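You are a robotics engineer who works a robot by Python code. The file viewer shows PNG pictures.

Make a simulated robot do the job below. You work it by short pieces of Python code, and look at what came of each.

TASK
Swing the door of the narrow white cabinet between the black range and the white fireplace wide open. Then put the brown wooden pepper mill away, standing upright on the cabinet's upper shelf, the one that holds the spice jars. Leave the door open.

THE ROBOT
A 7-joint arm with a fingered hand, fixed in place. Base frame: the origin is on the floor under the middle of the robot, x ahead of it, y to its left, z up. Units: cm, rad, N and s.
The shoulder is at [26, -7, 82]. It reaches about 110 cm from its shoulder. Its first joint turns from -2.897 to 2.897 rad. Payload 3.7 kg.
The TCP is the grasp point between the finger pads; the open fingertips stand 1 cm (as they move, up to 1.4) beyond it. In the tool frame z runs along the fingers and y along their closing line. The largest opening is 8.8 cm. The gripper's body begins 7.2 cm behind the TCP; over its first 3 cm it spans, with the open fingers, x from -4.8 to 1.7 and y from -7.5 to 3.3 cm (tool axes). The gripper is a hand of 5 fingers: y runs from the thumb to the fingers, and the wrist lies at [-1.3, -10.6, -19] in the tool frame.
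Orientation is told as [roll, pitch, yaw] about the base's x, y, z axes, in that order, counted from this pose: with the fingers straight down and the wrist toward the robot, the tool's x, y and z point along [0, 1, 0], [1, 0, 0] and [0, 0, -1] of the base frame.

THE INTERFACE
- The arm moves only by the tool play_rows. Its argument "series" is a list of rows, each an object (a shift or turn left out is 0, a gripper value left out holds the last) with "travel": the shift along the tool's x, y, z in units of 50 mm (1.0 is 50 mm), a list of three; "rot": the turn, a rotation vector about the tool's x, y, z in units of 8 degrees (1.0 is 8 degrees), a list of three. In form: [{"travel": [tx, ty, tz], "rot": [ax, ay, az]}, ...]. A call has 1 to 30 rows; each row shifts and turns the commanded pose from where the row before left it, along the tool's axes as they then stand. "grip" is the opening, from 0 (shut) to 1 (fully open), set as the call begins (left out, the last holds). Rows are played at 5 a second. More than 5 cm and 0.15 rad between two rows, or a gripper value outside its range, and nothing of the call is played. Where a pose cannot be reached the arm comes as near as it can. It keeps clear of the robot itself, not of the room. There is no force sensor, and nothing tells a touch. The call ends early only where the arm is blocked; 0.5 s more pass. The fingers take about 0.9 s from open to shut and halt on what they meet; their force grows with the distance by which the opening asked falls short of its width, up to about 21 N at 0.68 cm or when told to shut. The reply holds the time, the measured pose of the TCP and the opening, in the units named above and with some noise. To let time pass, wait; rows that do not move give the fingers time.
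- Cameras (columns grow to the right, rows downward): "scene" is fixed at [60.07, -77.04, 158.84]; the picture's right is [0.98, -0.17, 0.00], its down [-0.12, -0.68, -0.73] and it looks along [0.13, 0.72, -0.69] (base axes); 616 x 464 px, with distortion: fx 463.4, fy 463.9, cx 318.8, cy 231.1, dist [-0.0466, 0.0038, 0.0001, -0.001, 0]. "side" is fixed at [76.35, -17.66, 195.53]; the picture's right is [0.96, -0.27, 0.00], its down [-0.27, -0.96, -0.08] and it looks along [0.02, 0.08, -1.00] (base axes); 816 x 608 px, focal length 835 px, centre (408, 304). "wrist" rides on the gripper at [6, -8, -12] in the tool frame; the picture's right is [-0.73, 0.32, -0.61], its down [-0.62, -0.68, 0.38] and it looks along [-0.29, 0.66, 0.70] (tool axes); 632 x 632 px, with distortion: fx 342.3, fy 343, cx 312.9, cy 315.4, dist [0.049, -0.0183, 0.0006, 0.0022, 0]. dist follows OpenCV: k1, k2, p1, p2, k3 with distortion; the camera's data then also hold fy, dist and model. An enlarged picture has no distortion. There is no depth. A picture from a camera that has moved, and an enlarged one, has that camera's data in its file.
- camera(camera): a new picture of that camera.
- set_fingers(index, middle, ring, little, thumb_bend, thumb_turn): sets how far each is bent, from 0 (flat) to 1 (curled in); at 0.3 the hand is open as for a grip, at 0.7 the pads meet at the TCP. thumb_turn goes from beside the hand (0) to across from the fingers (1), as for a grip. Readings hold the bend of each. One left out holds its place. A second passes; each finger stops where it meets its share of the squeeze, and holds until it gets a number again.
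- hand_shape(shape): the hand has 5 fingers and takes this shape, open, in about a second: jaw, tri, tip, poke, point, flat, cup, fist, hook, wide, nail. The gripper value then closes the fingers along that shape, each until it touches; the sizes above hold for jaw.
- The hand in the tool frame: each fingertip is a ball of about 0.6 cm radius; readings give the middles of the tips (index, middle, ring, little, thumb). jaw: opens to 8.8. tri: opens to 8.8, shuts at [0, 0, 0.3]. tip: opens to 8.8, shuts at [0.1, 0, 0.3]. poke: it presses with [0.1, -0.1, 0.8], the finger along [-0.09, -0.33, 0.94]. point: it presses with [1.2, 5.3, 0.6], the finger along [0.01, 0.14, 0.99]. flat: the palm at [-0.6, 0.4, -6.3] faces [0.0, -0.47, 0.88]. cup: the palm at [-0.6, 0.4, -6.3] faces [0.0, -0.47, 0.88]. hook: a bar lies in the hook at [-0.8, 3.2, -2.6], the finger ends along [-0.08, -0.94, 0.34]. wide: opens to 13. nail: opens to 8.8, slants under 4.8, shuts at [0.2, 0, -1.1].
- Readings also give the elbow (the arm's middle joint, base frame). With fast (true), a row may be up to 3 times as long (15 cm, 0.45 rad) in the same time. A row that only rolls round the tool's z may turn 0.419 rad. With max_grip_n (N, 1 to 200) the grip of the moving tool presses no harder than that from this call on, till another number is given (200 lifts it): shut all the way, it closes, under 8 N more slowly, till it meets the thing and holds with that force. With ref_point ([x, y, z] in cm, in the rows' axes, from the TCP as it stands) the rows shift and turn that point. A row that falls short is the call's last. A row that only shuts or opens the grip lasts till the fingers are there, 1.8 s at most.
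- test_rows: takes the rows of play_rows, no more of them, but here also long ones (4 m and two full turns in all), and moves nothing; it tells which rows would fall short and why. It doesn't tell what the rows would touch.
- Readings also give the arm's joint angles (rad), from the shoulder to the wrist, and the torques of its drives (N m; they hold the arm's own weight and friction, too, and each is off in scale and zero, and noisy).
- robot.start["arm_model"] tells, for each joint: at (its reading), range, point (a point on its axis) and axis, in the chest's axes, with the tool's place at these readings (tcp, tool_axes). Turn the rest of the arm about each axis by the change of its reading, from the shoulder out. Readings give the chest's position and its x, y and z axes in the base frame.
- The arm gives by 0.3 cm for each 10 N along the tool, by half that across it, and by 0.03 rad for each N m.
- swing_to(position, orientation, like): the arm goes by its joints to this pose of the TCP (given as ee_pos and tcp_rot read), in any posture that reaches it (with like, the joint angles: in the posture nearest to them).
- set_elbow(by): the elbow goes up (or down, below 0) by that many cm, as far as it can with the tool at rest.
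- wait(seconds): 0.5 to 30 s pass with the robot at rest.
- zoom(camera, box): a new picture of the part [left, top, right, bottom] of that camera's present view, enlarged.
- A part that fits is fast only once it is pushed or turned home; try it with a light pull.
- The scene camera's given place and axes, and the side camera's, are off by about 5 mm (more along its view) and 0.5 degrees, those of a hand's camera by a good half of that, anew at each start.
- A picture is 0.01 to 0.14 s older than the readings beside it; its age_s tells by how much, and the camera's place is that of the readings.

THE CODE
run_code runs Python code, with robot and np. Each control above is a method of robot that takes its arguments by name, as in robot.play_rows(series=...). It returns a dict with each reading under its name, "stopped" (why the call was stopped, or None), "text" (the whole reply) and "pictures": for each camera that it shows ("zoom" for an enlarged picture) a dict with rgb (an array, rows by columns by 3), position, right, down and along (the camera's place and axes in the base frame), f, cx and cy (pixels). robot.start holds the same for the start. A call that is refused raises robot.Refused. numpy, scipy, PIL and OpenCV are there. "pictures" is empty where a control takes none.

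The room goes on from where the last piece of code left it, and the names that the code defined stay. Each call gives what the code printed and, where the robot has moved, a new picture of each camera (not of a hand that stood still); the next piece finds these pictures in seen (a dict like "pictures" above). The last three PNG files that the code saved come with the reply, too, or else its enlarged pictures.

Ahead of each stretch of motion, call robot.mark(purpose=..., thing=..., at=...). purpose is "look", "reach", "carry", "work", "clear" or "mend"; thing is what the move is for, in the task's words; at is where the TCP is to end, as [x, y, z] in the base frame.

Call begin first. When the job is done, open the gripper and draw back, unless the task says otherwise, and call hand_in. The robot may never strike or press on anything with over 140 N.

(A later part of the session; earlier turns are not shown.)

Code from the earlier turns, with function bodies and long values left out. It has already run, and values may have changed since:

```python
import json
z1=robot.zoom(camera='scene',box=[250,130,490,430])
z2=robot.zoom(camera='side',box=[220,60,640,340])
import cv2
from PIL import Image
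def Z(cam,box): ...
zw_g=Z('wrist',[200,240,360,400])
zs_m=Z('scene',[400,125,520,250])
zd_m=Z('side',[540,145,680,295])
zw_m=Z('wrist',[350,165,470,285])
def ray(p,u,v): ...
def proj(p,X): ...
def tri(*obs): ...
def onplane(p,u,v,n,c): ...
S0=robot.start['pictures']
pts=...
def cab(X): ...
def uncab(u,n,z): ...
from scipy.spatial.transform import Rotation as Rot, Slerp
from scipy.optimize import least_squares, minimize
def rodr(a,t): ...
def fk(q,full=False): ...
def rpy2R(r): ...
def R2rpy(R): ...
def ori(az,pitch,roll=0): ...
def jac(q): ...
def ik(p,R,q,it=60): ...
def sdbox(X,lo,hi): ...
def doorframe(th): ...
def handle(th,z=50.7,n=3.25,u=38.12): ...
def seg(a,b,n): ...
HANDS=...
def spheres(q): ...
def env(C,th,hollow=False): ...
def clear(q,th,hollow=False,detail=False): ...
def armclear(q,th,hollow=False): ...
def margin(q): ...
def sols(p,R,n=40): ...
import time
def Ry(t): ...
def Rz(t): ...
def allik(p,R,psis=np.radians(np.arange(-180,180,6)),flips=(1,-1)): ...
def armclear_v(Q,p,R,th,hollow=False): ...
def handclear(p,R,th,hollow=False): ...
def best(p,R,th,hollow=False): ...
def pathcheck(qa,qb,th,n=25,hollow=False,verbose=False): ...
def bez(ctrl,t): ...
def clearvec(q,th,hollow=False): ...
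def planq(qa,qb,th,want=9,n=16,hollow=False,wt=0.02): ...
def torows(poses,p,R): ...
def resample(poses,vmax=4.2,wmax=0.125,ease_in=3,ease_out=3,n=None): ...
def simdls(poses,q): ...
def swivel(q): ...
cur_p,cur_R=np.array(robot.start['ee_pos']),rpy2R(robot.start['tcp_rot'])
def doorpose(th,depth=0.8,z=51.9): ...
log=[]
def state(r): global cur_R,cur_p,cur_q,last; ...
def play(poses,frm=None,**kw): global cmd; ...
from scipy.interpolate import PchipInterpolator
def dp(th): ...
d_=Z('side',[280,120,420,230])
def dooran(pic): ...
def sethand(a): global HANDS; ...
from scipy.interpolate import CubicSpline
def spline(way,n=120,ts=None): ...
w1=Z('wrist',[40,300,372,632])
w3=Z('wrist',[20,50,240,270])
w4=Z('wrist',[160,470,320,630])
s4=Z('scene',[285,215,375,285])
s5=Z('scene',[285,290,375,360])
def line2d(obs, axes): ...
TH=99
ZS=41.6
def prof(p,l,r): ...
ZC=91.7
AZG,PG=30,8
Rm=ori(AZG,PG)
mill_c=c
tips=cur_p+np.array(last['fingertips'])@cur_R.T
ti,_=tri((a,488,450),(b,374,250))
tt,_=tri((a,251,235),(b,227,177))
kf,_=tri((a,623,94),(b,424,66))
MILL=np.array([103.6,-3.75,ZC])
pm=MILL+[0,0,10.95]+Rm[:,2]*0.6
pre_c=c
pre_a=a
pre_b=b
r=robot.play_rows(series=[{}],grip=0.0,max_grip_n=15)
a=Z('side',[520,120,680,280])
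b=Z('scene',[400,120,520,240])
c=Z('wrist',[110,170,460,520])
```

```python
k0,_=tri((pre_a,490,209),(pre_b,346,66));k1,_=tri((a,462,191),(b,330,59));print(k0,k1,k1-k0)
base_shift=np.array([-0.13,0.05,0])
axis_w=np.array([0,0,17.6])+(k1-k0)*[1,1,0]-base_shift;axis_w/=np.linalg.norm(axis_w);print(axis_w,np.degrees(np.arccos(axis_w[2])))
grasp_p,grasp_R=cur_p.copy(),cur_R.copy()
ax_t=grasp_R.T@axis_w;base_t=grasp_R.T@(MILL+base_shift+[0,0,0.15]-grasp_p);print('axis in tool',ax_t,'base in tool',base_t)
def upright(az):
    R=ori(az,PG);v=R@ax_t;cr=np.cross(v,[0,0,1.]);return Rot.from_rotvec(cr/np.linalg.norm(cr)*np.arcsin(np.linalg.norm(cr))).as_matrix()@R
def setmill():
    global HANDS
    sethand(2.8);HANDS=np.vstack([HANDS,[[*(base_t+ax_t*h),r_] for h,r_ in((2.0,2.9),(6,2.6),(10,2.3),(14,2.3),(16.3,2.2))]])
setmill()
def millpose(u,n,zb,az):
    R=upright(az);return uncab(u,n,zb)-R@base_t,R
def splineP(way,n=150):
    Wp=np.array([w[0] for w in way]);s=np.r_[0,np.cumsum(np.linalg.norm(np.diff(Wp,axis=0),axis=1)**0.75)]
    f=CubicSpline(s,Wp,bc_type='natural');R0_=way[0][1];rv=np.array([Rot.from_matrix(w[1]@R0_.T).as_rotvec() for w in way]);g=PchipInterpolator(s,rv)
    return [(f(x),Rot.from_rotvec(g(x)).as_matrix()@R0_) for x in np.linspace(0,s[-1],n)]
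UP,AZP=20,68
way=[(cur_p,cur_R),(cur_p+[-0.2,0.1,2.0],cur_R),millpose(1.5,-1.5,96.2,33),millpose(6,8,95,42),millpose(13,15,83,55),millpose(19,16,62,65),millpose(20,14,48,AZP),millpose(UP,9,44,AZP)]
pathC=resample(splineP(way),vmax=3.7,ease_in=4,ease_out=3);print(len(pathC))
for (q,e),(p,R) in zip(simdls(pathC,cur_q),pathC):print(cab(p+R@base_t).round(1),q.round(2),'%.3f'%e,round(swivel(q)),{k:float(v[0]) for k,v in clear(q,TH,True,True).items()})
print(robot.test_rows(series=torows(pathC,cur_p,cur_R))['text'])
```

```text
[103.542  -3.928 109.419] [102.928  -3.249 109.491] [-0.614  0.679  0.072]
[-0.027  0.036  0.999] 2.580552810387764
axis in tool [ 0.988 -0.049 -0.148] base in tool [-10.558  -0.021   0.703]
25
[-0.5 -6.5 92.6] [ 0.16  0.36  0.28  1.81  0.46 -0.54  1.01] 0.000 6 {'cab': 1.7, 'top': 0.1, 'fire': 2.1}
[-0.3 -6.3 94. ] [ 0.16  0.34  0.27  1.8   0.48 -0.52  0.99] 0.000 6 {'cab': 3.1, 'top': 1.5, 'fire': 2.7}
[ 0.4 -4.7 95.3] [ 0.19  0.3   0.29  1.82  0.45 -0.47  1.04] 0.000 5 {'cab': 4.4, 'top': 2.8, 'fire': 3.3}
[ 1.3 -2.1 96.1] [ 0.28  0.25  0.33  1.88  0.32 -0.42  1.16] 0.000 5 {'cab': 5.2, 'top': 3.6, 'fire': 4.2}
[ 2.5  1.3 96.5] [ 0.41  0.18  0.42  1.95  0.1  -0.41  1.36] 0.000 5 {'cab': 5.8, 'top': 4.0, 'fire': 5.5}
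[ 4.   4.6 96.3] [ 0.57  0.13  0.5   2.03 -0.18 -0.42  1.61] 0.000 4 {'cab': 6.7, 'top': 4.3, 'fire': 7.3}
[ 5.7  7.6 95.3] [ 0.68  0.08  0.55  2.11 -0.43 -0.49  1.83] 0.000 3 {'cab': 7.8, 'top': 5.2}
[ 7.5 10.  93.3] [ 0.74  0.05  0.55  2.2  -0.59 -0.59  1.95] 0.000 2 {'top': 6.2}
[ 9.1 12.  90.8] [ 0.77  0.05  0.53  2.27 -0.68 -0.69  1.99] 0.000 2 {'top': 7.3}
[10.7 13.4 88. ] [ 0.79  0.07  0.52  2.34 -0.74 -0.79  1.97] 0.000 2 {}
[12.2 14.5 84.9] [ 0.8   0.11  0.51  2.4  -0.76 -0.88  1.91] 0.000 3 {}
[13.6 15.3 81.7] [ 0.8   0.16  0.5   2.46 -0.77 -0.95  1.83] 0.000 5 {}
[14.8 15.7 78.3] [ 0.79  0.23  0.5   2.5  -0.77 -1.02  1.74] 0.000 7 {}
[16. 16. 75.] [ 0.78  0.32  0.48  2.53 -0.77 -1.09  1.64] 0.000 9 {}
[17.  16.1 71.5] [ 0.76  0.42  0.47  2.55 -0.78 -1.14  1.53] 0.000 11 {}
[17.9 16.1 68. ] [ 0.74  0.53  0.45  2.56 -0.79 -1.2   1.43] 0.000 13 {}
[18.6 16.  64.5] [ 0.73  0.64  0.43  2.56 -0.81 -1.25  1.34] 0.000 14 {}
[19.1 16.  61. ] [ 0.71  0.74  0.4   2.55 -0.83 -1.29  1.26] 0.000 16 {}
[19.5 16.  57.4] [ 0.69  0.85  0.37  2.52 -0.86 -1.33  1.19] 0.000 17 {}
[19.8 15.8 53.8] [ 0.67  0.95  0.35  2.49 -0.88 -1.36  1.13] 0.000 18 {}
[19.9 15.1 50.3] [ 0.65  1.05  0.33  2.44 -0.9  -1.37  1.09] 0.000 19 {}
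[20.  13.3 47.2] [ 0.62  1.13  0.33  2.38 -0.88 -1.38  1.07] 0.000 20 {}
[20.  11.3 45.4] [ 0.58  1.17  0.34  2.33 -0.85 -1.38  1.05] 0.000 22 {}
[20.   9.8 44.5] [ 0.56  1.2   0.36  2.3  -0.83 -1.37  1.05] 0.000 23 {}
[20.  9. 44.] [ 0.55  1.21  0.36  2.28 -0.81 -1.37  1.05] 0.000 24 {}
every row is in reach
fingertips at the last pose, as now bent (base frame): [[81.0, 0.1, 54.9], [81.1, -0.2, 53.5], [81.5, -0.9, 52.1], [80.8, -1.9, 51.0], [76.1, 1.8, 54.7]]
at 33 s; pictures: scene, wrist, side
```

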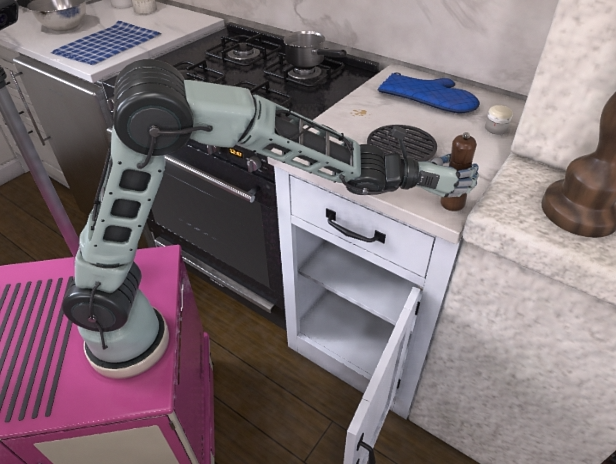

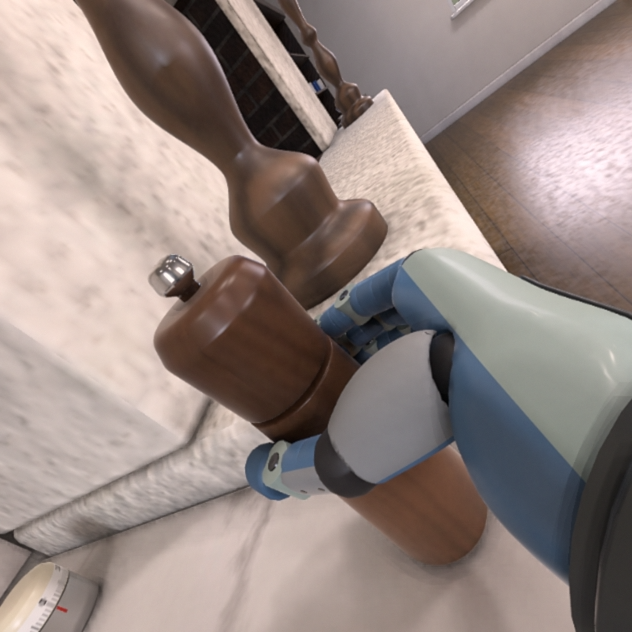

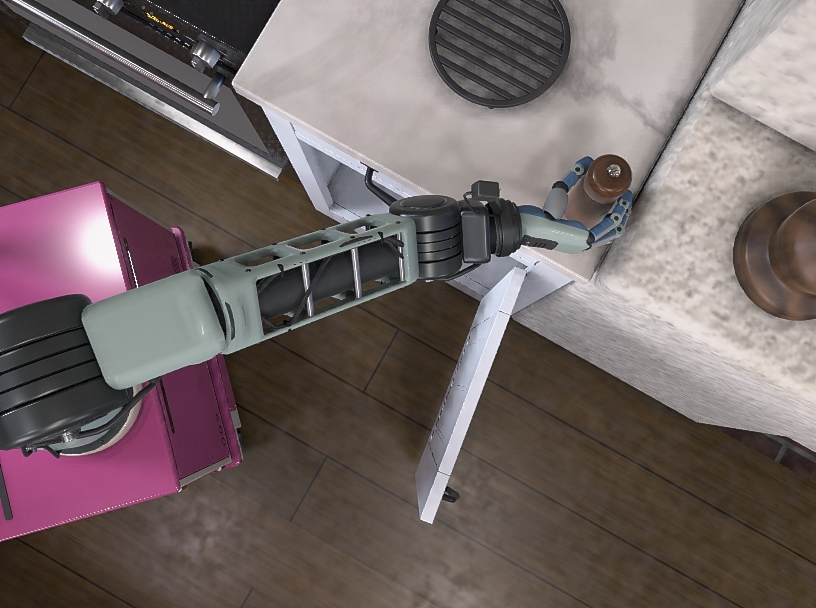

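```python
plift=millpose(0.3,-5.2,95.6,31)
robot.mark(purpose='carry',thing='brown wooden pepper mill',at=[float(v) for v in millpose(UP,-13,ZS,AZP)[0]])
r=play(resample([(cur_p,cur_R),plift],vmax=1.5,ease_in=1,ease_out=1));print(r['fingertips'])
a=Z('side',[520,120,680,280]);b=Z('scene',[400,110,520,230]);c=Z('wrist',[110,170,460,520])
way=[cmd,millpose(2,0.5,96.5,37),millpose(6,8.5,94.5,49),millpose(11,13,83,63),millpose(16,13.5,64,70),millpose(19,12,49,70),millpose(UP,7,44,AZP)]
pathC=resample(splineP(way),vmax=3.7,ease_in=3,ease_out=3);print(len(pathC))
for (q,e),(p,R) in zip(simdls(pathC,cur_q),pathC):print(cab(p+R@base_t).round(1),q.round(2),'%.3f'%e,round(swivel(q)),{k:float(v[0]) for k,v in clear(q,TH,True,True).items()})
```

```text
t 34.2 p [103.16  -4.1  106.06] z [ 0.842  0.518 -0.148] open 2.2 stopped None
  q [ 0.192  0.302  0.281  1.803  0.473 -0.429  1.031] elbow [43.57, -9.22, 125.17] sw 5 fkerr [-0.307 -0.035  0.195]
  tau [-0.77, -22.06, 1.04, -11.46, -0.3, -1.16, 0.06] bend [0.68, 0.69, 0.58, 0.55, 0.57, 1.0]
  err [ 0.13  -0.094 -0.072] [0.161 0.104 0.17 ]
[[0.42, 1.04, 0.18], [-0.89, 0.88, 0.1], [-2.36, 2.0, -0.07], [-3.64, 2.54, -1.01], [0.0, -1.75, 0.09]]
23
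[ 0.5 -4.3 95.8] [ 0.22  0.29  0.3   1.82  0.42 -0.42  1.07] 0.000 5 {'cab': 4.9, 'top': 3.3, 'fire': 3.4}
[ 1.  -2.6 96.1] [ 0.29  0.26  0.35  1.86  0.3  -0.41  1.17] 0.000 6 {'cab': 5.2, 'top': 3.6, 'fire': 3.9}
[ 1.8 -0.1 96.5] [ 0.43  0.22  0.44  1.91  0.08 -0.4   1.35] 0.000 6 {'cab': 5.6, 'top': 4.0, 'fire': 4.7}
[ 3.1  3.2 96.4] [ 0.63  0.17  0.58  1.99 -0.25 -0.41  1.64] 0.000 6 {'cab': 6.2, 'top': 4.1, 'fire': 6.2}
[ 4.7  6.4 95.7] [ 0.8   0.13  0.67  2.06 -0.58 -0.48  1.92] 0.000 5 {'cab': 7.3, 'top': 4.7}
[ 6.4  9.  94. ] [ 0.89  0.11  0.69  2.13 -0.78 -0.6   2.06] 0.000 5 {'top': 5.6}
[ 7.9 10.9 91.4] [ 0.93  0.12  0.68  2.19 -0.88 -0.71  2.09] 0.000 5 {'top': 6.3}
[ 9.2 12.  88.3] [ 0.94  0.16  0.67  2.25 -0.94 -0.8   2.05] 0.000 6 {'top': 7.3}
[10.3 12.7 85.1] [ 0.94  0.21  0.67  2.29 -0.97 -0.86  1.98] 0.000 8 {}
[11.4 13.1 81.7] [ 0.93  0.28  0.66  2.33 -0.96 -0.91  1.89] 0.000 10 {'drawerh': 6.7}
[12.4 13.4 78.3] [ 0.92  0.35  0.64  2.37 -0.96 -0.95  1.79] 0.000 12 {'drawerh': 6.2}
[13.4 13.5 74.9] [ 0.9   0.43  0.63  2.39 -0.95 -0.99  1.69] 0.000 14 {'drawerh': 6.3}
[14.3 13.5 71.4] [ 0.87  0.52  0.6   2.41 -0.95 -1.02  1.58] 0.000 16 {'drawerh': 6.2}
[15.1 13.5 67.9] [ 0.85  0.6   0.58  2.42 -0.94 -1.05  1.49] 0.000 18 {'drawerh': 5.8}
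[15.9 13.5 64.5] [ 0.82  0.69  0.55  2.43 -0.93 -1.09  1.39] 0.000 20 {'drawerh': 6.1}
[16.6 13.6 61. ] [ 0.8   0.79  0.52  2.43 -0.92 -1.13  1.3 ] 0.000 21 {'drawerh': 7.1}
[17.4 13.6 57.5] [ 0.77  0.88  0.49  2.43 -0.92 -1.17  1.22] 0.000 22 {'drawerh': 7.6}
[18.  13.4 54. ] [ 0.75  0.97  0.46  2.41 -0.92 -1.21  1.15] 0.000 24 {}
[18.7 12.7 50.6] [ 0.72  1.07  0.44  2.38 -0.91 -1.24  1.09] 0.000 25 {}
[19.3 11.  47.5] [ 0.68  1.15  0.44  2.33 -0.89 -1.26  1.04] 0.000 27 {}
[19.7  9.1 45.6] [ 0.64  1.2   0.45  2.29 -0.84 -1.27  1.01] 0.000 29 {}
[19.9  7.7 44.5] [ 0.61  1.23  0.46  2.27 -0.81 -1.28  1.  ] 0.000 30 {}
[20.  7. 44.] [ 0.6   1.25  0.46  2.26 -0.79 -1.28  0.99] 0.000 31 {}
at 34 s; pictures: scene, wrist, side, 079_zoom.png, 080_zoom.png, 081_zoom.png
```

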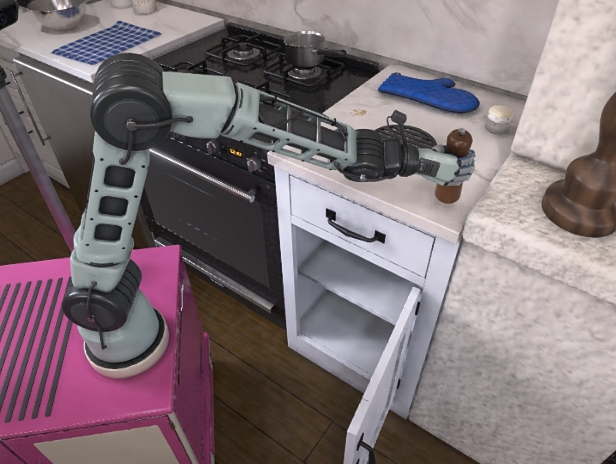

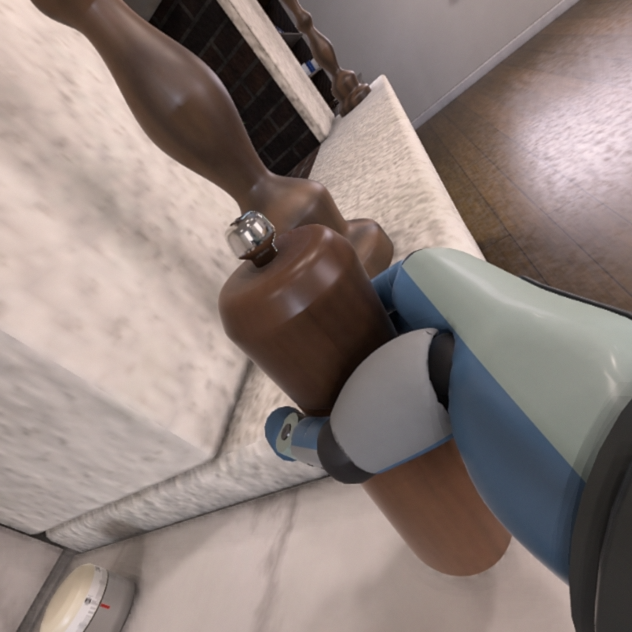

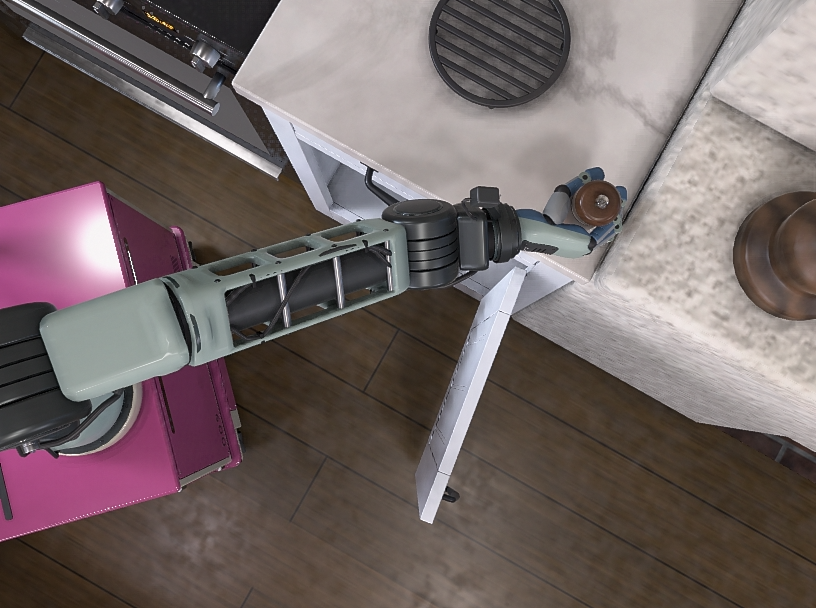

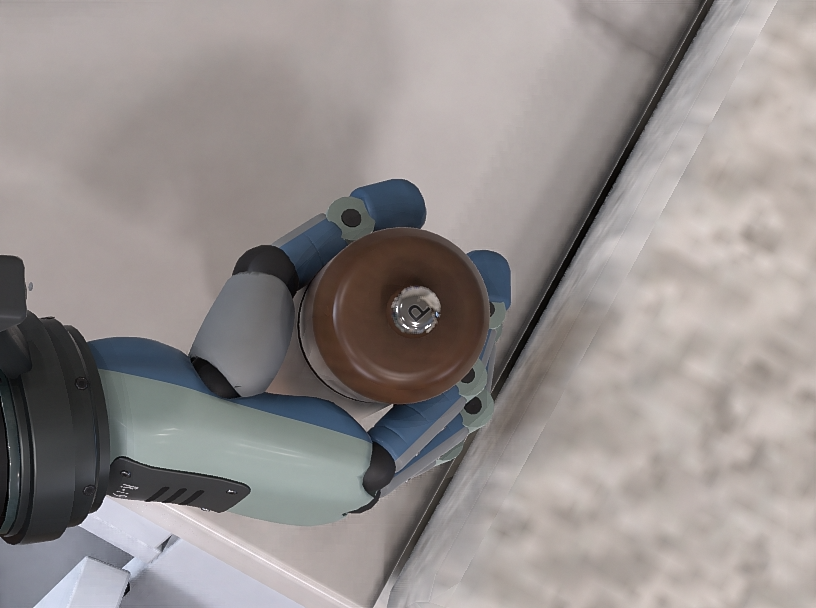

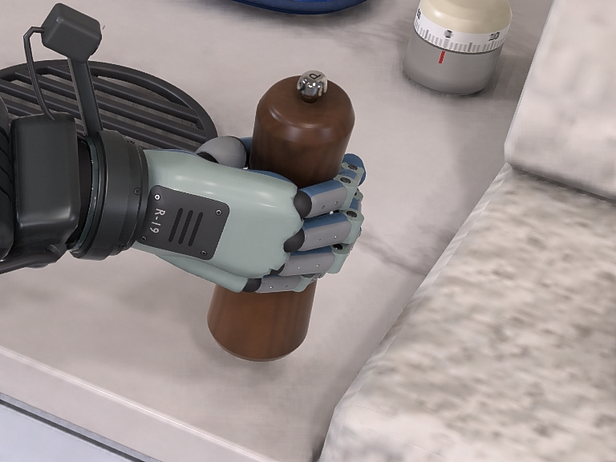

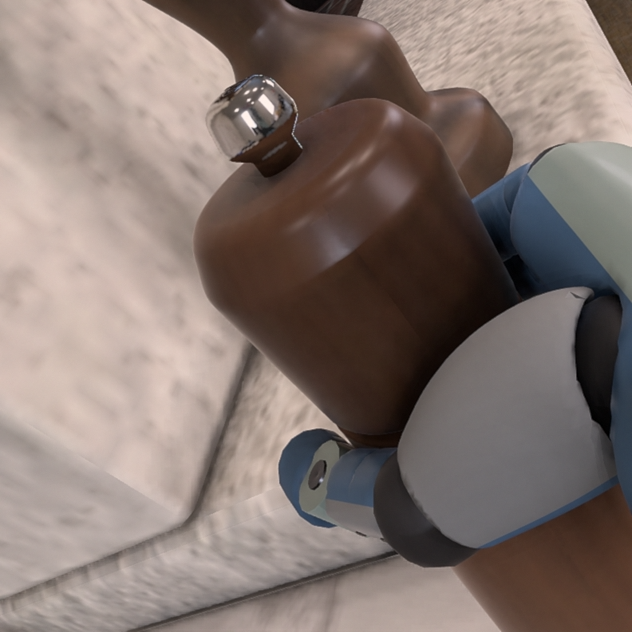

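```python
S5=dict(seen);lift_p,lift_R=cur_p.copy(),cur_R.copy()
wl=Z('wrist',[190,190,590,590])
def edgepts(pic,roi=None,step=6):
    im=cv2.GaussianBlur(pic['rgb'].astype(np.float32),(0,0),1.0);Rr,G,B=im[...,0],im[...,1],im[...,2]
    sat=(Rr-B)/(Rr+8);m=((sat>0.24)&(Rr>G*1.15)).astype(np.uint8)
    m=cv2.morphologyEx(m,cv2.MORPH_CLOSE,np.ones((5,5),np.uint8))
    if roi is not None:
        mm=np.zeros_like(m);cv2.fillPoly(mm,[np.array(roi,np.int32)],1)
    cs,_=cv2.findContours(m,cv2.RETR_EXTERNAL,cv2.CHAIN_APPROX_NONE);out=[]
    gray=im.mean(2)
    from scipy.ndimage import map_coordinates
    for cc in cs:
        cc=cc[:,0].astype(float)
        if len(cc)<80:continue
        for i in range(0,len(cc),step):
            t=cc[(i+5)%len(cc)]-cc[i-5];nt=np.linalg.norm(t)
            if nt<6:continue
            n=np.array([-t[1],t[0]])/nt;p=cc[i]
            o=p+n*9
            if not(0<=o[0]<m.shape[1]-1 and 0<=o[1]<m.shape[0]-1):continue
            if roi is not None and not mm[int(p[1]),int(p[0])]:continue
            col=im[int(o[1]),int(o[0])]
            if col.mean()<95 or col[0]<col[1]+3 or col[0]<col[2]+4 or (col[0]-col[2])/col[0]>0.2:continue
            ss=np.arange(-6,9,0.25);g=map_coordinates(gray,[p[1]+ss*n[1],p[0]+ss*n[0]],order=1);dg=np.gradient(g)
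            if dg.max()<1.2:continue
            out.append(p+n*ss[dg.argmax()])
    return np.array(out)
def show(pic,ptsl,name):
    im=np.ascontiguousarray(pic['rgb']).copy()
    for pt,col in ptsl:
        for u,v in pt:cv2.circle(im,(int(round(u)),int(round(v))),1,col,-1)
    return im
E=[edgepts(a),edgepts(b),edgepts(wl,[(0,60),(240,60),(240,160),(0,400),(250,420),(632,440),(632,632),(0,632)])]
ims=[show(p_,[(e_p,(0,255,0))],'') for p_,e_p in zip((a,b,wl),E)]
for i,im in enumerate(ims):Image.fromarray(im).save(f'e{i}.png')
```

```text
at 34 s; pictures: e0.png, e1.png, e2.png
```

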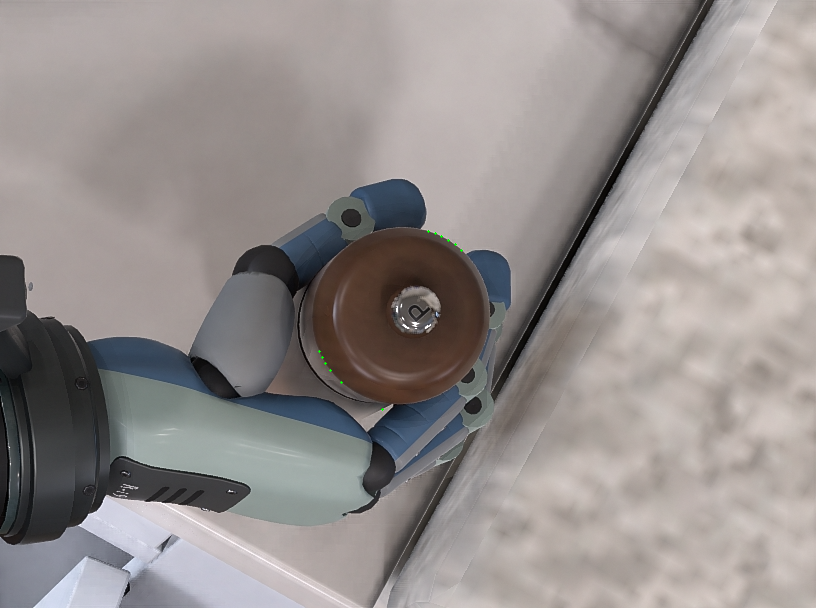

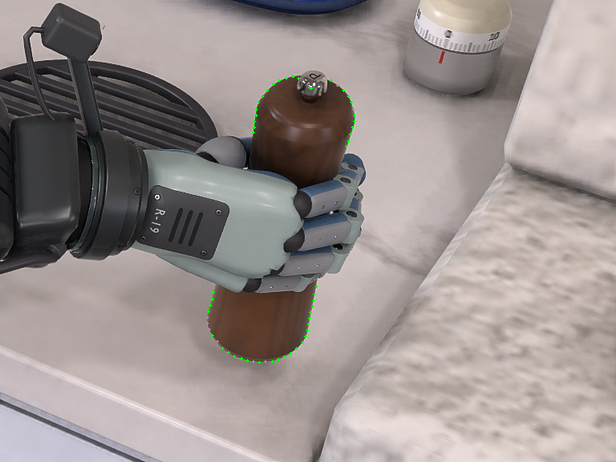

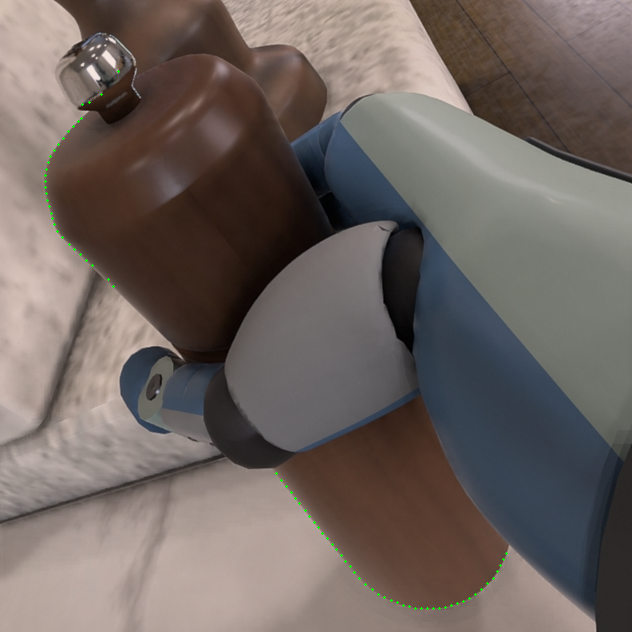

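```python
import os,glob
print(sorted(os.listdir('.'))[-30:])
def profile(s):
    rb,rg,rh,hh,ht,rt=s
    return np.array([[0,0],[rb-0.25,0],[rb,0.35],[rg,12.2],[rh,hh],[(rh+rt)/2+0.22,(hh+ht)/2+0.2],[rt,ht],[0,ht+0.08]])
def sdf2(q,poly):
    d=np.full(q.shape[:-1],1e9);inside=np.zeros(q.shape[:-1],bool)
    for i in range(len(poly)-1):
        a_,b_=poly[i],poly[i+1];e=b_-a_;w=q-a_;t=np.clip(w@e/(e@e),0,1);d=np.minimum(d,np.linalg.norm(w-t[...,None]*e,axis=-1))
        if e[1]!=0: inside^=((a_[1]>q[...,1])!=(b_[1]>q[...,1]))&(q[...,0]<a_[0]+(q[...,1]-a_[1])*e[0]/e[1])
    return np.where(inside,-d,d)
def rays(pic,uv):
    uv=np.array(uv,float);x=(uv[:,0]-pic['cx'])/pic['f'];y=(uv[:,1]-pic['cy'])/pic['f']
    d=x[:,None]*pic['right']+y[:,None]*pic['down']+pic['along'];return np.array(pic['position']),d/np.linalg.norm(d,axis=1)[:,None]
def silres(pic,uv,base,axis,s,dpos=0):
    o,d=rays(pic,uv);o=o+dpos;t0=(base+axis*9-o)@d.T;ts=t0[:,None]+np.linspace(-11,11,221)[None]
    X=o+ts[...,None]*d[:,None]-base;h=X@axis;r_=np.linalg.norm(X-h[...,None]*axis,axis=-1)
    return sdf2(np.stack([r_,h],-1),profile(s)).min(1)
def knobres(pic,uv,K,dpos=0):
    o,d=rays(pic,[uv]);w=K-o-dpos;w=w-(w@d[0])*d[0];return np.array([w@pic['right'],w@pic['down']])
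def circ(cx,cy,r_,a0,a1,n=12):
    t=np.radians(np.linspace(a0,a1,n));return np.c_[cx+r_*np.cos(t),cy+r_*np.sin(t)]
stand=[(zs_m,edgepts(zs_m,[(200,0),(420,0),(420,200),(340,340),(200,340)]),(345,45),0),(zd_m,edgepts(zd_m),(455,121),1),
       (mill_c,edgepts(mill_c,[(60,250),(215,250),(260,300),(480,480),(480,620),(60,620)]),(100,288),2),
       (pre_c,edgepts(pre_c,[(80,120),(230,120),(230,200),(200,330),(420,560),(520,632),(80,632)]),(136,171),2)]
def fstand(x):
    base=np.r_[x[0:3]];s=x[3:9];hk=x[9];dp_=[x[10:13],x[13:16],np.zeros(3)];out=[]
    for pic,uv,kn,ci in stand:
        out+= [silres(pic,uv,base,np.array([0,0,1.]),s,dp_[ci]),2*knobres(pic,kn,base+[0,0,hk],dp_[ci])]
    out.append(x[10:16]*0.15)
    return np.concatenate(out)
x0=np.r_[MILL,2.75,2.13,2.3,15.7,16.8,1.5,17.7,np.zeros(6)]
fs=least_squares(fstand,x0,loss='soft_l1',f_scale=0.05,diff_step=None,x_scale=1.0,max_nfev=30);print(fs.x,np.median(np.abs(fs.fun)),[len(s_[1]) for s_ in stand])
```

```text
['.link', '.mark', '.new', '.shown', 'e0.png', 'e1.png', 'e2.png', 'now.json', 'pics', 'printed.txt']
[102.998  -3.656  92.359   2.711   2.136   2.363  15.527  16.575   0.707  17.178   0.525   2.201  -1.141  -0.197   0.359  -0.099] 0.023892002812209726 [105, 87, 110, 83]
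at 34 s; pictures: none, as the robot has not moved
```

```python
fl=sorted(os.listdir('pics'));print(fl)
im=Image.open('pics/'+[f for f in fl if f.startswith('027')][0]);print(im.info)
```

```text
['000_scene.json', '000_scene.png', '000_side.json', '000_side.png', '000_wrist.json', '000_wrist.png', '001_scene.json', '001_scene.png', '001_side.json', '001_side.png', '001_wrist.json', '001_wrist.png', '002_zoom.json', '002_zoom.png', '003_zoom.json', '003_zoom.png', '004_zoom.json', '004_zoom.png', '005_zoom.json', '005_zoom.png', '006_zoom.json', '006_zoom.png', '007_zoom.json', '007_zoom.png', '008_zoom.json', '008_zoom.png', '009_zoom.json', '009_zoom.png', '010_zoom.json', '010_zoom.png', '011_zoom.json', '011_zoom.png', '012_zoom.json', '012_zoom.png', '013_zoom.json', '013_zoom.png', '014_zoom.json', '014_zoom.png', '015_zoom.json', '015_zoom.png', '017_zoom.json', '017_zoom.png', '018_scene.json', '018_scene.png', '018_side.json', '018_side.png', '018_wrist.json', '018_wrist.png', '021_scene.json', '021_scene.png', '021_side.json', '021_side.png', '021_wrist.json', '021_wrist.png', '024_scene.json', '024_scene.png', '024_side.json', '024_side.png', '024_wrist.json', '024_wrist.png', '025_zoom.json', '025_zoom.png', '026_zoom.json', '026_zoom.png', '027_zoom.json', '027_zoom.png', '029_zoom.json', '029_zoom.png', '030_zoom.json', '030_zoom.png', '031_zoom.json', '031_zoom.png', '032_scene.json', '032_scene.png', '032_side.json', '032_side.png', '032_wrist.json', '032_wrist.png', '034_zoom.json', '034_zoom.png', '035_zoom.json', '035_zoom.png', '036_scene.json', '036_scene.png', '036_side.json', '036_side.png', '036_wrist.json', '036_wrist.png', '039_scene.json', '039_scene.png', '039_side.json', '039_side.png', '039_wrist.json', '039_wrist.png', '040_zoom.json',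 '040_zoom.png', '041_zoom.json', '041_zoom.png', '042_zoom.json', '042_zoom.png', '043_zoom.json', '043_zoom.png', '044_zoom.json', '044_zoom.png', '047_zoom.json', '047_zoom.png', '048_scene.json', '048_scene.png', '048_side.json', '048_side.png', '048_wrist.json', '048_wrist.png', '051_scene.json', '051_scene.png', '051_side.json', '051_side.png', '051_wrist.json', '051_wrist.png', '053_scene.json', '053_scene.png', '053_side.json', '053_side.png', '053_wrist.json', '053_wrist.png', '054_zoom.json', '054_zoom.png', '055_zoom.json', '055_zoom.png', '056_zoom.json', '056_zoom.png', '057_zoom.json', '057_zoom.png', '058_zoom.json', '058_zoom.png', '059_zoom.json', '059_zoom.png', '062_zoom.json', '062_zoom.png', '063_zoom.json', '063_zoom.png', '064_zoom.json', '064_zoom.png', '065_scene.json', '065_scene.png', '065_side.json', '065_side.png', '065_wrist.json', '065_wrist.png', '067_zoom.json', '067_zoom.png', '068_zoom.json', '068_zoom.png', '069_zoom.json', '069_zoom.png', '070_scene.json', '070_scene.png', '070_side.json', '070_side.png', '070_wrist.json', '070_wrist.png', '072_zoom.json', '072_zoom.png', '073_zoom.json', '073_zoom.png', '074_zoom.json', '074_zoom.png', '075_scene.json', '075_scene.png', '075_side.json', '075_side.png', '075_wrist.json', '075_wrist.png', '077_scene.json', '077_scene.png', '077_side.json', '077_side.png', '077_wrist.json', '077_wrist.png', '079_zoom.json', '079_zoom.png', '080_zoom.json', '080_zoom.png', '081_zoom.json', '081_zoom.png', '082_scene.json', '082_scene.png', '082_side.json', '082_side.png', '082_wrist.json', '082_wrist.png', '083_zoom.json', '083_zoom.png']
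Traceback (most recent call last):
  File "code40", line 3, in <module>
    im=Image.open('pics/'+[f for f in fl if f.startswith('027')][0]);print(im.info)
PIL.UnidentifiedImageError: cannot identify image file 'pics/027_zoom.json'
at 34 s; pictures: none, as the robot has not moved
```

```python
def load(n):
    j=json.load(open(f'pics/{n}.json'));d={k:(np.array(v) if isinstance(v,list) else v) for k,v in j.items()};d['rgb']=np.array(Image.open(f'pics/{n}.png').convert('RGB'));return d
p25,p26,p27,p31=load('025_zoom'),load('026_zoom'),load('027_zoom'),load('031_zoom');print({k:v for k,v in p27.items() if k!='rgb'})
p62,p63=load('062_zoom'),load('063_zoom');w70=load('070_wrist')
def undist(pic,uv):
    K=np.array([[pic['f'],0,pic['cx']],[0,pic['fy'],pic['cy']],[0,0,1.]]);xy=cv2.undistortPoints(np.array(uv,float)[:,None],K,np.array(pic['dist'],float))[:,0]
    return xy*pic['f']+[pic['cx'],pic['cy']]
e70=undist(w70,edgepts(w70,[(335,490),(400,450),(470,470),(500,520),(470,580),(380,580)],step=4));print(len(e70))
def camid(pic):
    p=np.array(pic['position'])
    if np.linalg.norm(p-S0['scene']['position'])<0.1:return 0
    if np.linalg.norm(p-S0['side']['position'])<0.1:return 1
    return 2
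views={}
def viewid(pic):
    if camid(pic)<2:return None
    p=np.array(pic['position'])
    for k,v in views.items():
        if np.linalg.norm(v-p)<0.3:return k
    views[len(views)]=p;return len(views)-1
def corr(pic,x):
    ci=camid(pic);A=np.stack([pic['right'],pic['down'],pic['along']],1);e=x[ci*6:ci*6+6].copy()
    vi=viewid(pic)
    if vi is not None and 18+vi*6+6<=len(x):e=e+x[18+vi*6:24+vi*6]
    A2=A@Rot.from_rotvec(np.radians(e[3:])).as_matrix();q=dict(pic);q['position']=np.array(pic['position'])+A@e[:3];q['right'],q['down'],q['along']=A2.T;return q
PT={k:list(v) for k,v in pts.items() if k not in('mill_knob','counter_fr','counter_fl','h_topbend','h_botbend')}
PT['plate_top']+=[(p27,133,217),(p31,123,153)];PT['h_mid']+=[(p27,343,376)]
PT['rail_l']=[(s4,55,54),(w1,59,434),(d_,116,98)]
PT['rail_lt']=[(s4,52,0),(w1,19,414),(d_,103,64)]
PT['brail_l']=[(s5,94,303),(d_,297,494)]
PT['dplate_l']=[(z1['pictures']['zoom'],247,130),(zw_g,196,180),(w1,75,217)]
PT['dplate_r']=[(z1['pictures']['zoom'],321,164),(zw_g,415,186),(w1,229,67)]
PT['dh_mid']=[(z1['pictures']['zoom'],272,159),(z2['pictures']['zoom'],353,325),(zw_g,329,240),(w1,151,154),(s4,421,117)]
rA=[r for r in log if abs(r['time']-7.6)<0.2][0];rB=[r for r in log if abs(r['time']-29.0)<0.2][0]
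def tipsof(r): return np.array(r['ee_pos'])+np.array(r['fingertips'])@rpy2R(r['tcp_rot']).T
KN=[(tipsof(rA)[0],[(p25,417,279),(p26,327,225)]),(tipsof(rA)[4],[(p25,324,283),(p26,249,224)]),(tipsof(rB)[0],[(p62,488,450),(p63,374,250)]),(tipsof(rB)[4],[(p62,251,235),(p63,227,177)])]
stand2=[(s_[0],s_[1][::3],s_[2]) for s_ in stand]+[(w70,e70[::2],None),(w3,edgepts(w3,[(60,110),(170,80),(430,350),(340,430)])[::3],(88,100))]
held=[(a,circ(402,315.5,88,-170,100),(415,310)),(b,E[1][::2],(312,83)),(wl,E[2][::2],(96,70))]
SHO=[(s4,100,364),(s4,280,460),(s5,350,3),(s5,616,145),(w4,160,443),(w4,330,243),(w4,505,41)]
for v in list(PT.values())+[SHO]+[stand2,held]:
    for o in v:viewid(o[0])
NV=len(views);print(NV)
def pres(pic,u,v,X):
    o,d=ray(pic,u,v);w=X-o;w=w-(w@d)*d;return np.array([w@pic['right'],w@pic['down']])
def ba(x,ret=False):
    xc=x[:18+6*NV];y=x[18+6*NV:];out=[];cache={}
    def C(p):
        if id(p) not in cache:cache[id(p)]=corr(p,xc)
        return cache[id(p)]
    XS={}
    for k,o in PT.items():
        oo=[(C(p),u,v) for p,u,v in o];X,_=tri(*oo);XS[k]=X
        out+=[pres(p,u,v,X)/0.1 for p,u,v in oo]
    out+=[np.array([XS['cab_bl'][2],XS['cab_br'][2]])/0.4,(XS['hinge_top']-XS['hinge_bot'])[:2]/0.15,(XS['plate_top']-XS['plate_bot'])[:2]/0.1]
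    for X,o in KN: out+=[pres(C(p),u,v,X)/0.2 for p,u,v in o]
    base=y[:3];s=y[3:9];hk=y[9];up=np.array([0,0,1.])
    for pic,uv,kn in stand2:
        out.append(silres(C(pic),uv,base,up,s)/0.08)
        if kn:out.append(knobres(C(pic),kn,base+up*hk)/0.06)
    hb=y[10:13];ha=np.r_[y[13:15],1];ha/=np.linalg.norm(ha)
    for pic,uv,kn in held:
        out+=[silres(C(pic),uv,hb,ha,s)/0.08,knobres(C(pic),kn,hb+ha*hk)/0.06]
    out+=[xc[:12]/np.tile([0.4,0.4,0.7,0.35,0.35,0.35],2),xc[12:18]/np.array([0.25,0.25,0.35,0.25,0.25,0.25]),xc[18:]/np.tile([0.08]*3+[0.15]*3,NV)]
    if ret:return XS,C
    return np.concatenate(out)
x0=np.r_[np.zeros(18+6*NV),MILL,2.71,2.14,2.36,15.7,16.8,1.0,17.6,102.5,-4.2,95.5,-0.1,-0.05]
t=time.time();ba(x0);print(time.time()-t)
fb=least_squares(ba,x0,loss='soft_l1',f_scale=1.0,max_nfev=12);xb=fb.x;y=xb[18+6*NV:]
print(time.time()-t,'rms',np.median(np.abs(fb.fun)));print(xb[:18].reshape(3,6));print(xb[18:18+6*NV].reshape(-1,6));print(y)
XS,C_=ba(xb,True)
for k in XS:print(k,XS[k],cab(XS[k]))
print('shelf',line2d([(C_(p),u,v) for p,u,v in SHO],(1,2)))
ha=np.r_[y[13:15],1];ha/=np.linalg.norm(ha);print('tilt',np.degrees(np.arccos(ha[2])),'axis_t',lift_R.T@ha,'base_t',lift_R.T@(y[10:13]-lift_p))
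```

```text
{'position': array([56.32, -0.68, 58.32]), 'right': array([ 0.152, -0.669, -0.728]), 'down': array([-0.562,  0.548, -0.62 ]), 'along': array([ 0.813,  0.503, -0.292]), 'f': 729.8, 'cx': 489.5, 'cy': 139.5, 'age_s': 0.033}
27
7
0.03248023986816406
16.947673559188843 rms 0.5176763961119426
[[ 0.02  -0.037  0.133  0.137  0.155 -0.028]
 [ 0.181 -0.078 -0.178  0.076  0.133 -0.124]
 [-0.019 -0.14   0.396  0.173 -0.056 -0.102]]
[[-0.002 -0.053 -0.014  0.082 -0.026 -0.   ]
 [ 0.017  0.     0.008  0.     0.011 -0.002]
 [ 0.008 -0.015  0.002  0.006  0.003  0.002]
 [-0.005  0.04   0.012 -0.006 -0.001 -0.096]
 [ 0.008 -0.003  0.03   0.001  0.023 -0.007]
 [-0.02  -0.014 -0.007  0.009 -0.    -0.014]
 [-0.028 -0.038  0.272  0.063 -0.059  0.025]]
[103.863  -3.824  91.878   2.731   2.09    2.381  15.773  16.97    1.094  17.646 101.538  -4.162  95.297  -0.075  -0.127]
plate_top [72.129 19.444 58.223] [37.998 -0.591 58.223]
plate_bot [72.166 19.448 43.511] [37.974 -0.621 43.511]
h_mid [69.775 17.035 50.808] [37.953  2.776 50.808]
door_tl [70.219 21.999 67.737] [41.155 -1.044 67.737]
door_stile_top [75.595 16.518 67.974] [33.478 -0.98  67.974]
hinge_top [99.163 -7.528 59.961] [-0.19  -0.69  59.961]
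hinge_bot [99.111 -7.552 19.85 ] [-0.171 -0.636 19.85 ]
door_tr [99.374 -7.256 68.21 ] [-0.147 -1.031 68.21 ]
door_br [99.246 -7.378 11.875] [-0.143 -0.854 11.875]
cab_br [103.383 -11.379  -0.034] [-5.897 -0.959 -0.034]
cab_bl [66.458 25.563 -0.314] [46.334 -0.897 -0.314]
door_bl [70.004 21.981 11.718] [41.294 -0.878 11.718]
rail_l [69.969 22.091 68.403] [41.397 -0.931 68.403]
rail_lt [69.998 22.085 71.615] [41.372 -0.947 71.615]
brail_l [69.982 22.176 11.069] [41.448 -1.001 11.069]
dplate_l [79.279 12.292 78.804] [27.884 -0.605 78.804]
dplate_r [89.593  1.994 78.757] [13.31  -0.637 78.757]
dh_mid [82.089  4.699 78.728] [20.523  2.767 78.728]
shelf (array([-6.907, 40.772]), array([-0.028, -0.001, -0.001,  0.03 , -0.038,  0.039, -0.001]))
tilt 8.383801447307121 axis_t [ 0.962  0.018 -0.274] base_t [-10.88   -0.225   0.195]
at 34 s; pictures: none, as the robot has not moved
```

```python
ax_t=lift_R.T@ha;base_t=lift_R.T@(y[10:13]-lift_p);SP=y[3:9];HK=y[9];held_y=y.copy()
PG=15.9;ZS=41.0;setmill()
way=[(cur_p,cur_R),millpose(2.5,1.5,96.3,38),millpose(6.5,8.5,94,50),millpose(11,12.5,83,64),millpose(15.5,13,64,71),millpose(18.5,11,49,71),millpose(UP,4,43.3,70)]
pathC=resample(splineP(way),vmax=3.6,ease_in=3,ease_out=3);print(len(pathC))
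sim=simdls(pathC,cur_q)
for (q,e),(p,R) in zip(sim,pathC):print(cab(p+R@base_t).round(1),q.round(2),'%.3f'%e,round(swivel(q)),{k:float(v[0]) for k,v in clear(q,TH,True,True).items()})
ins=[millpose(UP,n,ZS+1.5,70) for n in (0,-4,-8,-12,-15)]+[millpose(UP,-15,ZS,70)]
for (q,e),(p,R) in zip(simdls(ins,sim[-1][0]),ins):print(cab(p+R@base_t).round(1),q.round(2),'%.3f'%e,round(swivel(q)),{k:(float(v[0]),v[1]) for k,v in clear(q,TH,True,True).items()})
tr=robot.test_rows(series=torows(pathC,cur_p,cur_R));print(tr['text'])
```

```text
24
[ 0.7 -3.9 95.5] [ 0.2   0.29  0.28  1.81  0.45 -0.41  1.03] 0.000 5 {'cab': 4.5, 'top': 2.9, 'fire': 3.6}
[ 1.2 -2.2 95.8] [ 0.23  0.26  0.3   1.83  0.38 -0.36  1.04] 0.000 5 {'cab': 4.9, 'top': 3.3, 'fire': 4.1}
[ 2.1  0.6 96.2] [ 0.33  0.21  0.36  1.87  0.21 -0.31  1.13] 0.000 5 {'cab': 5.4, 'top': 3.7, 'fire': 5.0}
[ 3.6  3.7 96.2] [ 0.58  0.17  0.57  1.95 -0.17 -0.31  1.44] 0.000 6 {'cab': 6.2, 'top': 3.9, 'fire': 6.7}
[ 5.2  6.5 95.3] [ 0.81  0.13  0.74  2.03 -0.54 -0.37  1.76] 0.000 6 {'cab': 7.1, 'top': 4.5}
[ 6.8  8.9 93.6] [ 0.93  0.11  0.8   2.1  -0.77 -0.48  1.94] 0.000 5 {'cab': 7.9, 'top': 5.2}
[ 8.2 10.6 91.1] [ 0.98  0.11  0.8   2.17 -0.88 -0.59  1.98] 0.000 5 {'top': 6.0}
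[ 9.3 11.6 88.1] [ 0.99  0.15  0.79  2.22 -0.94 -0.68  1.95] 0.000 7 {'top': 6.9}
[10.4 12.2 85. ] [ 0.99  0.2   0.78  2.27 -0.95 -0.74  1.87] 0.000 9 {'top': 6.7, 'drawerh': 7.8}
[11.4 12.6 81.7] [ 0.98  0.26  0.77  2.31 -0.94 -0.79  1.77] 0.000 11 {'top': 6.1, 'drawerh': 6.2}
[12.3 12.9 78.4] [ 0.95  0.33  0.75  2.35 -0.92 -0.83  1.66] 0.000 13 {'top': 6.2, 'drawerh': 5.7}
[13.1 13.  75.1] [ 0.93  0.41  0.73  2.38 -0.9  -0.86  1.56] 0.000 16 {'top': 6.6, 'drawerh': 5.8}
[13.9 13.  71.7] [ 0.9   0.49  0.7   2.4  -0.89 -0.9   1.45] 0.000 18 {'drawerh': 4.3}
[14.6 13.  68.4] [ 0.86  0.57  0.67  2.41 -0.87 -0.94  1.35] 0.000 20 {'drawerh': 3.8}
[15.3 13.  65. ] [ 0.83  0.66  0.63  2.42 -0.85 -0.98  1.26] 0.000 21 {'drawerh': 3.9}
[16.  13.  61.6] [ 0.8   0.75  0.6   2.43 -0.83 -1.02  1.16] 0.000 23 {'drawerh': 5.6}
[16.6 13.  58.2] [ 0.77  0.84  0.56  2.43 -0.82 -1.07  1.08] 0.000 24 {'drawerh': 6.9}
[17.3 12.8 54.9] [ 0.74  0.92  0.53  2.41 -0.82 -1.11  1.01] 0.000 25 {}
[18.  12.1 51.5] [ 0.71  1.01  0.51  2.39 -0.81 -1.15  0.95] 0.000 27 {}
[18.6 10.7 48.5] [ 0.66  1.09  0.49  2.35 -0.79 -1.17  0.9 ] 0.000 28 {}
[19.2  8.3 46.1] [ 0.61  1.16  0.5   2.3  -0.75 -1.19  0.87] 0.000 30 {}
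[19.6  6.2 44.6] [ 0.57  1.2   0.51  2.26 -0.71 -1.19  0.85] 0.000 32 {'cab': 7.3}
[19.9  4.7 43.7] [ 0.54  1.22  0.52  2.23 -0.68 -1.2   0.84] 0.000 33 {'cab': 7.1}
[20.   4.  43.3] [ 0.53  1.24  0.52  2.21 -0.67 -1.2   0.84] 0.000 33 {'cab': 7.1}
[20.   0.  42.5] [ 0.47  1.26  0.55  2.14 -0.62 -1.16  0.84] 0.000 35 {'cab': (6.9, 'hand')}
[20.  -4.  42.5] [ 0.42  1.27  0.57  2.06 -0.57 -1.12  0.85] 0.000 36 {'cab': (6.1, 'hand')}
[20.  -8.  42.5] [ 0.37  1.29  0.6   1.98 -0.52 -1.07  0.85] 0.000 37 {'cab': (3.8, 'hand')}
[ 20.  -12.   42.5] [ 0.31  1.3   0.62  1.89 -0.48 -1.02  0.86] 0.000 38 {'cab': (3.5, 'hand'), 'drawerh': (7.2, 'fo')}
[ 20.  -15.   42.5] [ 0.27  1.31  0.63  1.82 -0.45 -0.99  0.86] 0.000 39 {'cab': (3.5, 'hand'), 'drawerh': (5.2, 'fo')}
[ 20. -15.  41.] [ 0.27  1.34  0.62  1.8  -0.47 -0.99  0.86] 0.000 39 {'cab': (5.0, 'hand'), 'drawerh': (5.9, 'fo')}
every row is in reach
fingertips at the last pose, as now bent (base frame): [[83.8, 6.0, 54.2], [83.5, 5.6, 53.0], [84.4, 4.7, 51.7], [84.5, 3.3, 50.7], [81.2, 6.7, 53.8]]
at 34 s; pictures: scene, wrist, side
```

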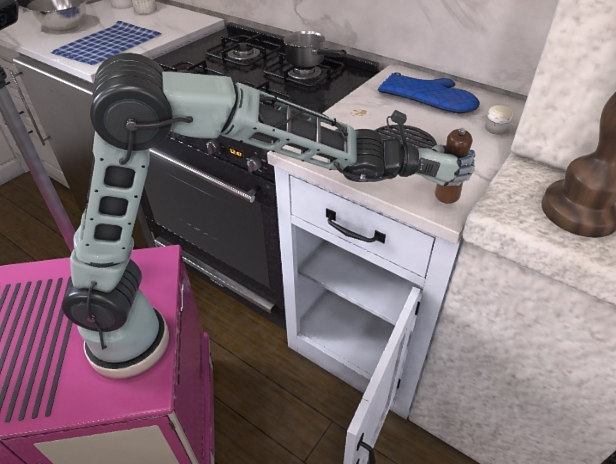

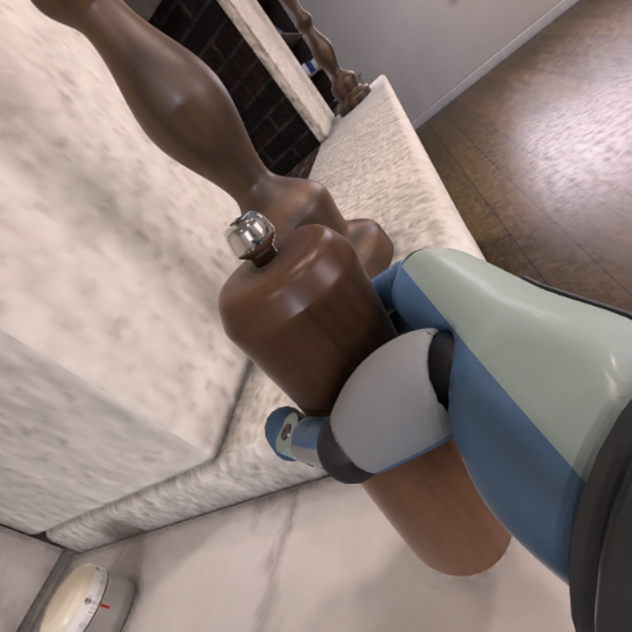

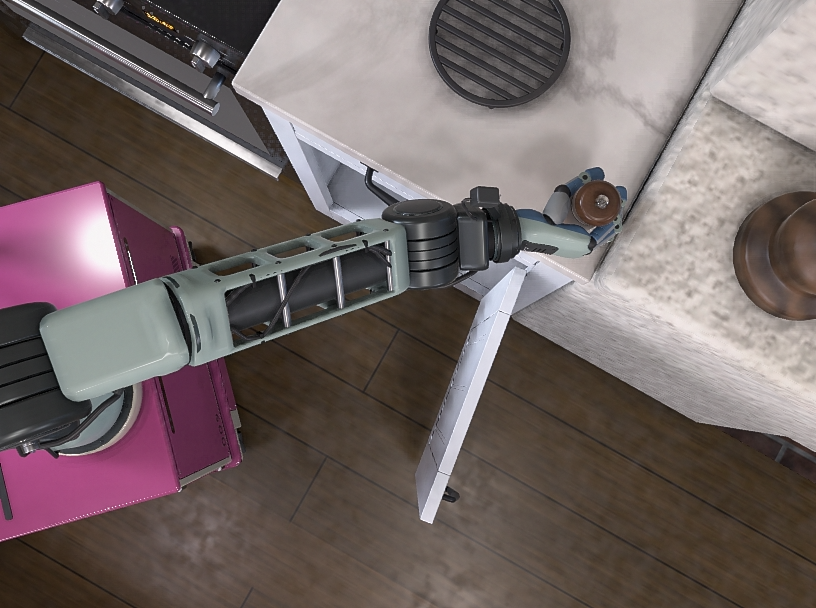

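```python
robot.mark(purpose='carry',thing='brown wooden pepper mill',at=[float(v) for v in millpose(UP,-14.5,ZS,70)[0]])
r=play(pathC);print(r['fingertips']);print(clear(cur_q,TH,True,True))
a2=Z('side',[360,170,520,330]);b2=Z('scene',[290,215,410,345]);wl2=Z('wrist',[190,190,590,590])
```

```text
t 40.2 p [82.59  5.98 53.85] z [ 0.332  0.903 -0.271] open 2.14 stopped None
  q [ 0.499  1.216  0.483  2.22  -0.674 -1.227  0.871] elbow [66.64, -26.58, 94.73] sw 31 fkerr [-0.224  0.023  0.174]
  tau [-0.6, -28.51, 6.45, 0.01, -0.6, -1.11, 0.0] bend [0.7, 0.69, 0.64, 0.57, 0.57, 1.0]
  err [ 0.013 -0.089  0.03 ] [ 0.062 -0.285  0.179]
[[0.5, 0.9, 0.2], [-0.89, 0.88, 0.1], [-2.38, 1.44, -0.09], [-3.49, 2.25, -0.93], [0.11, -1.73, 0.13]]
{'cab': (np.float64(7.1), 'hand')}
at 40 s; pictures: scene, wrist, side, 087_zoom.png, 088_zoom.png, 089_zoom.png
```

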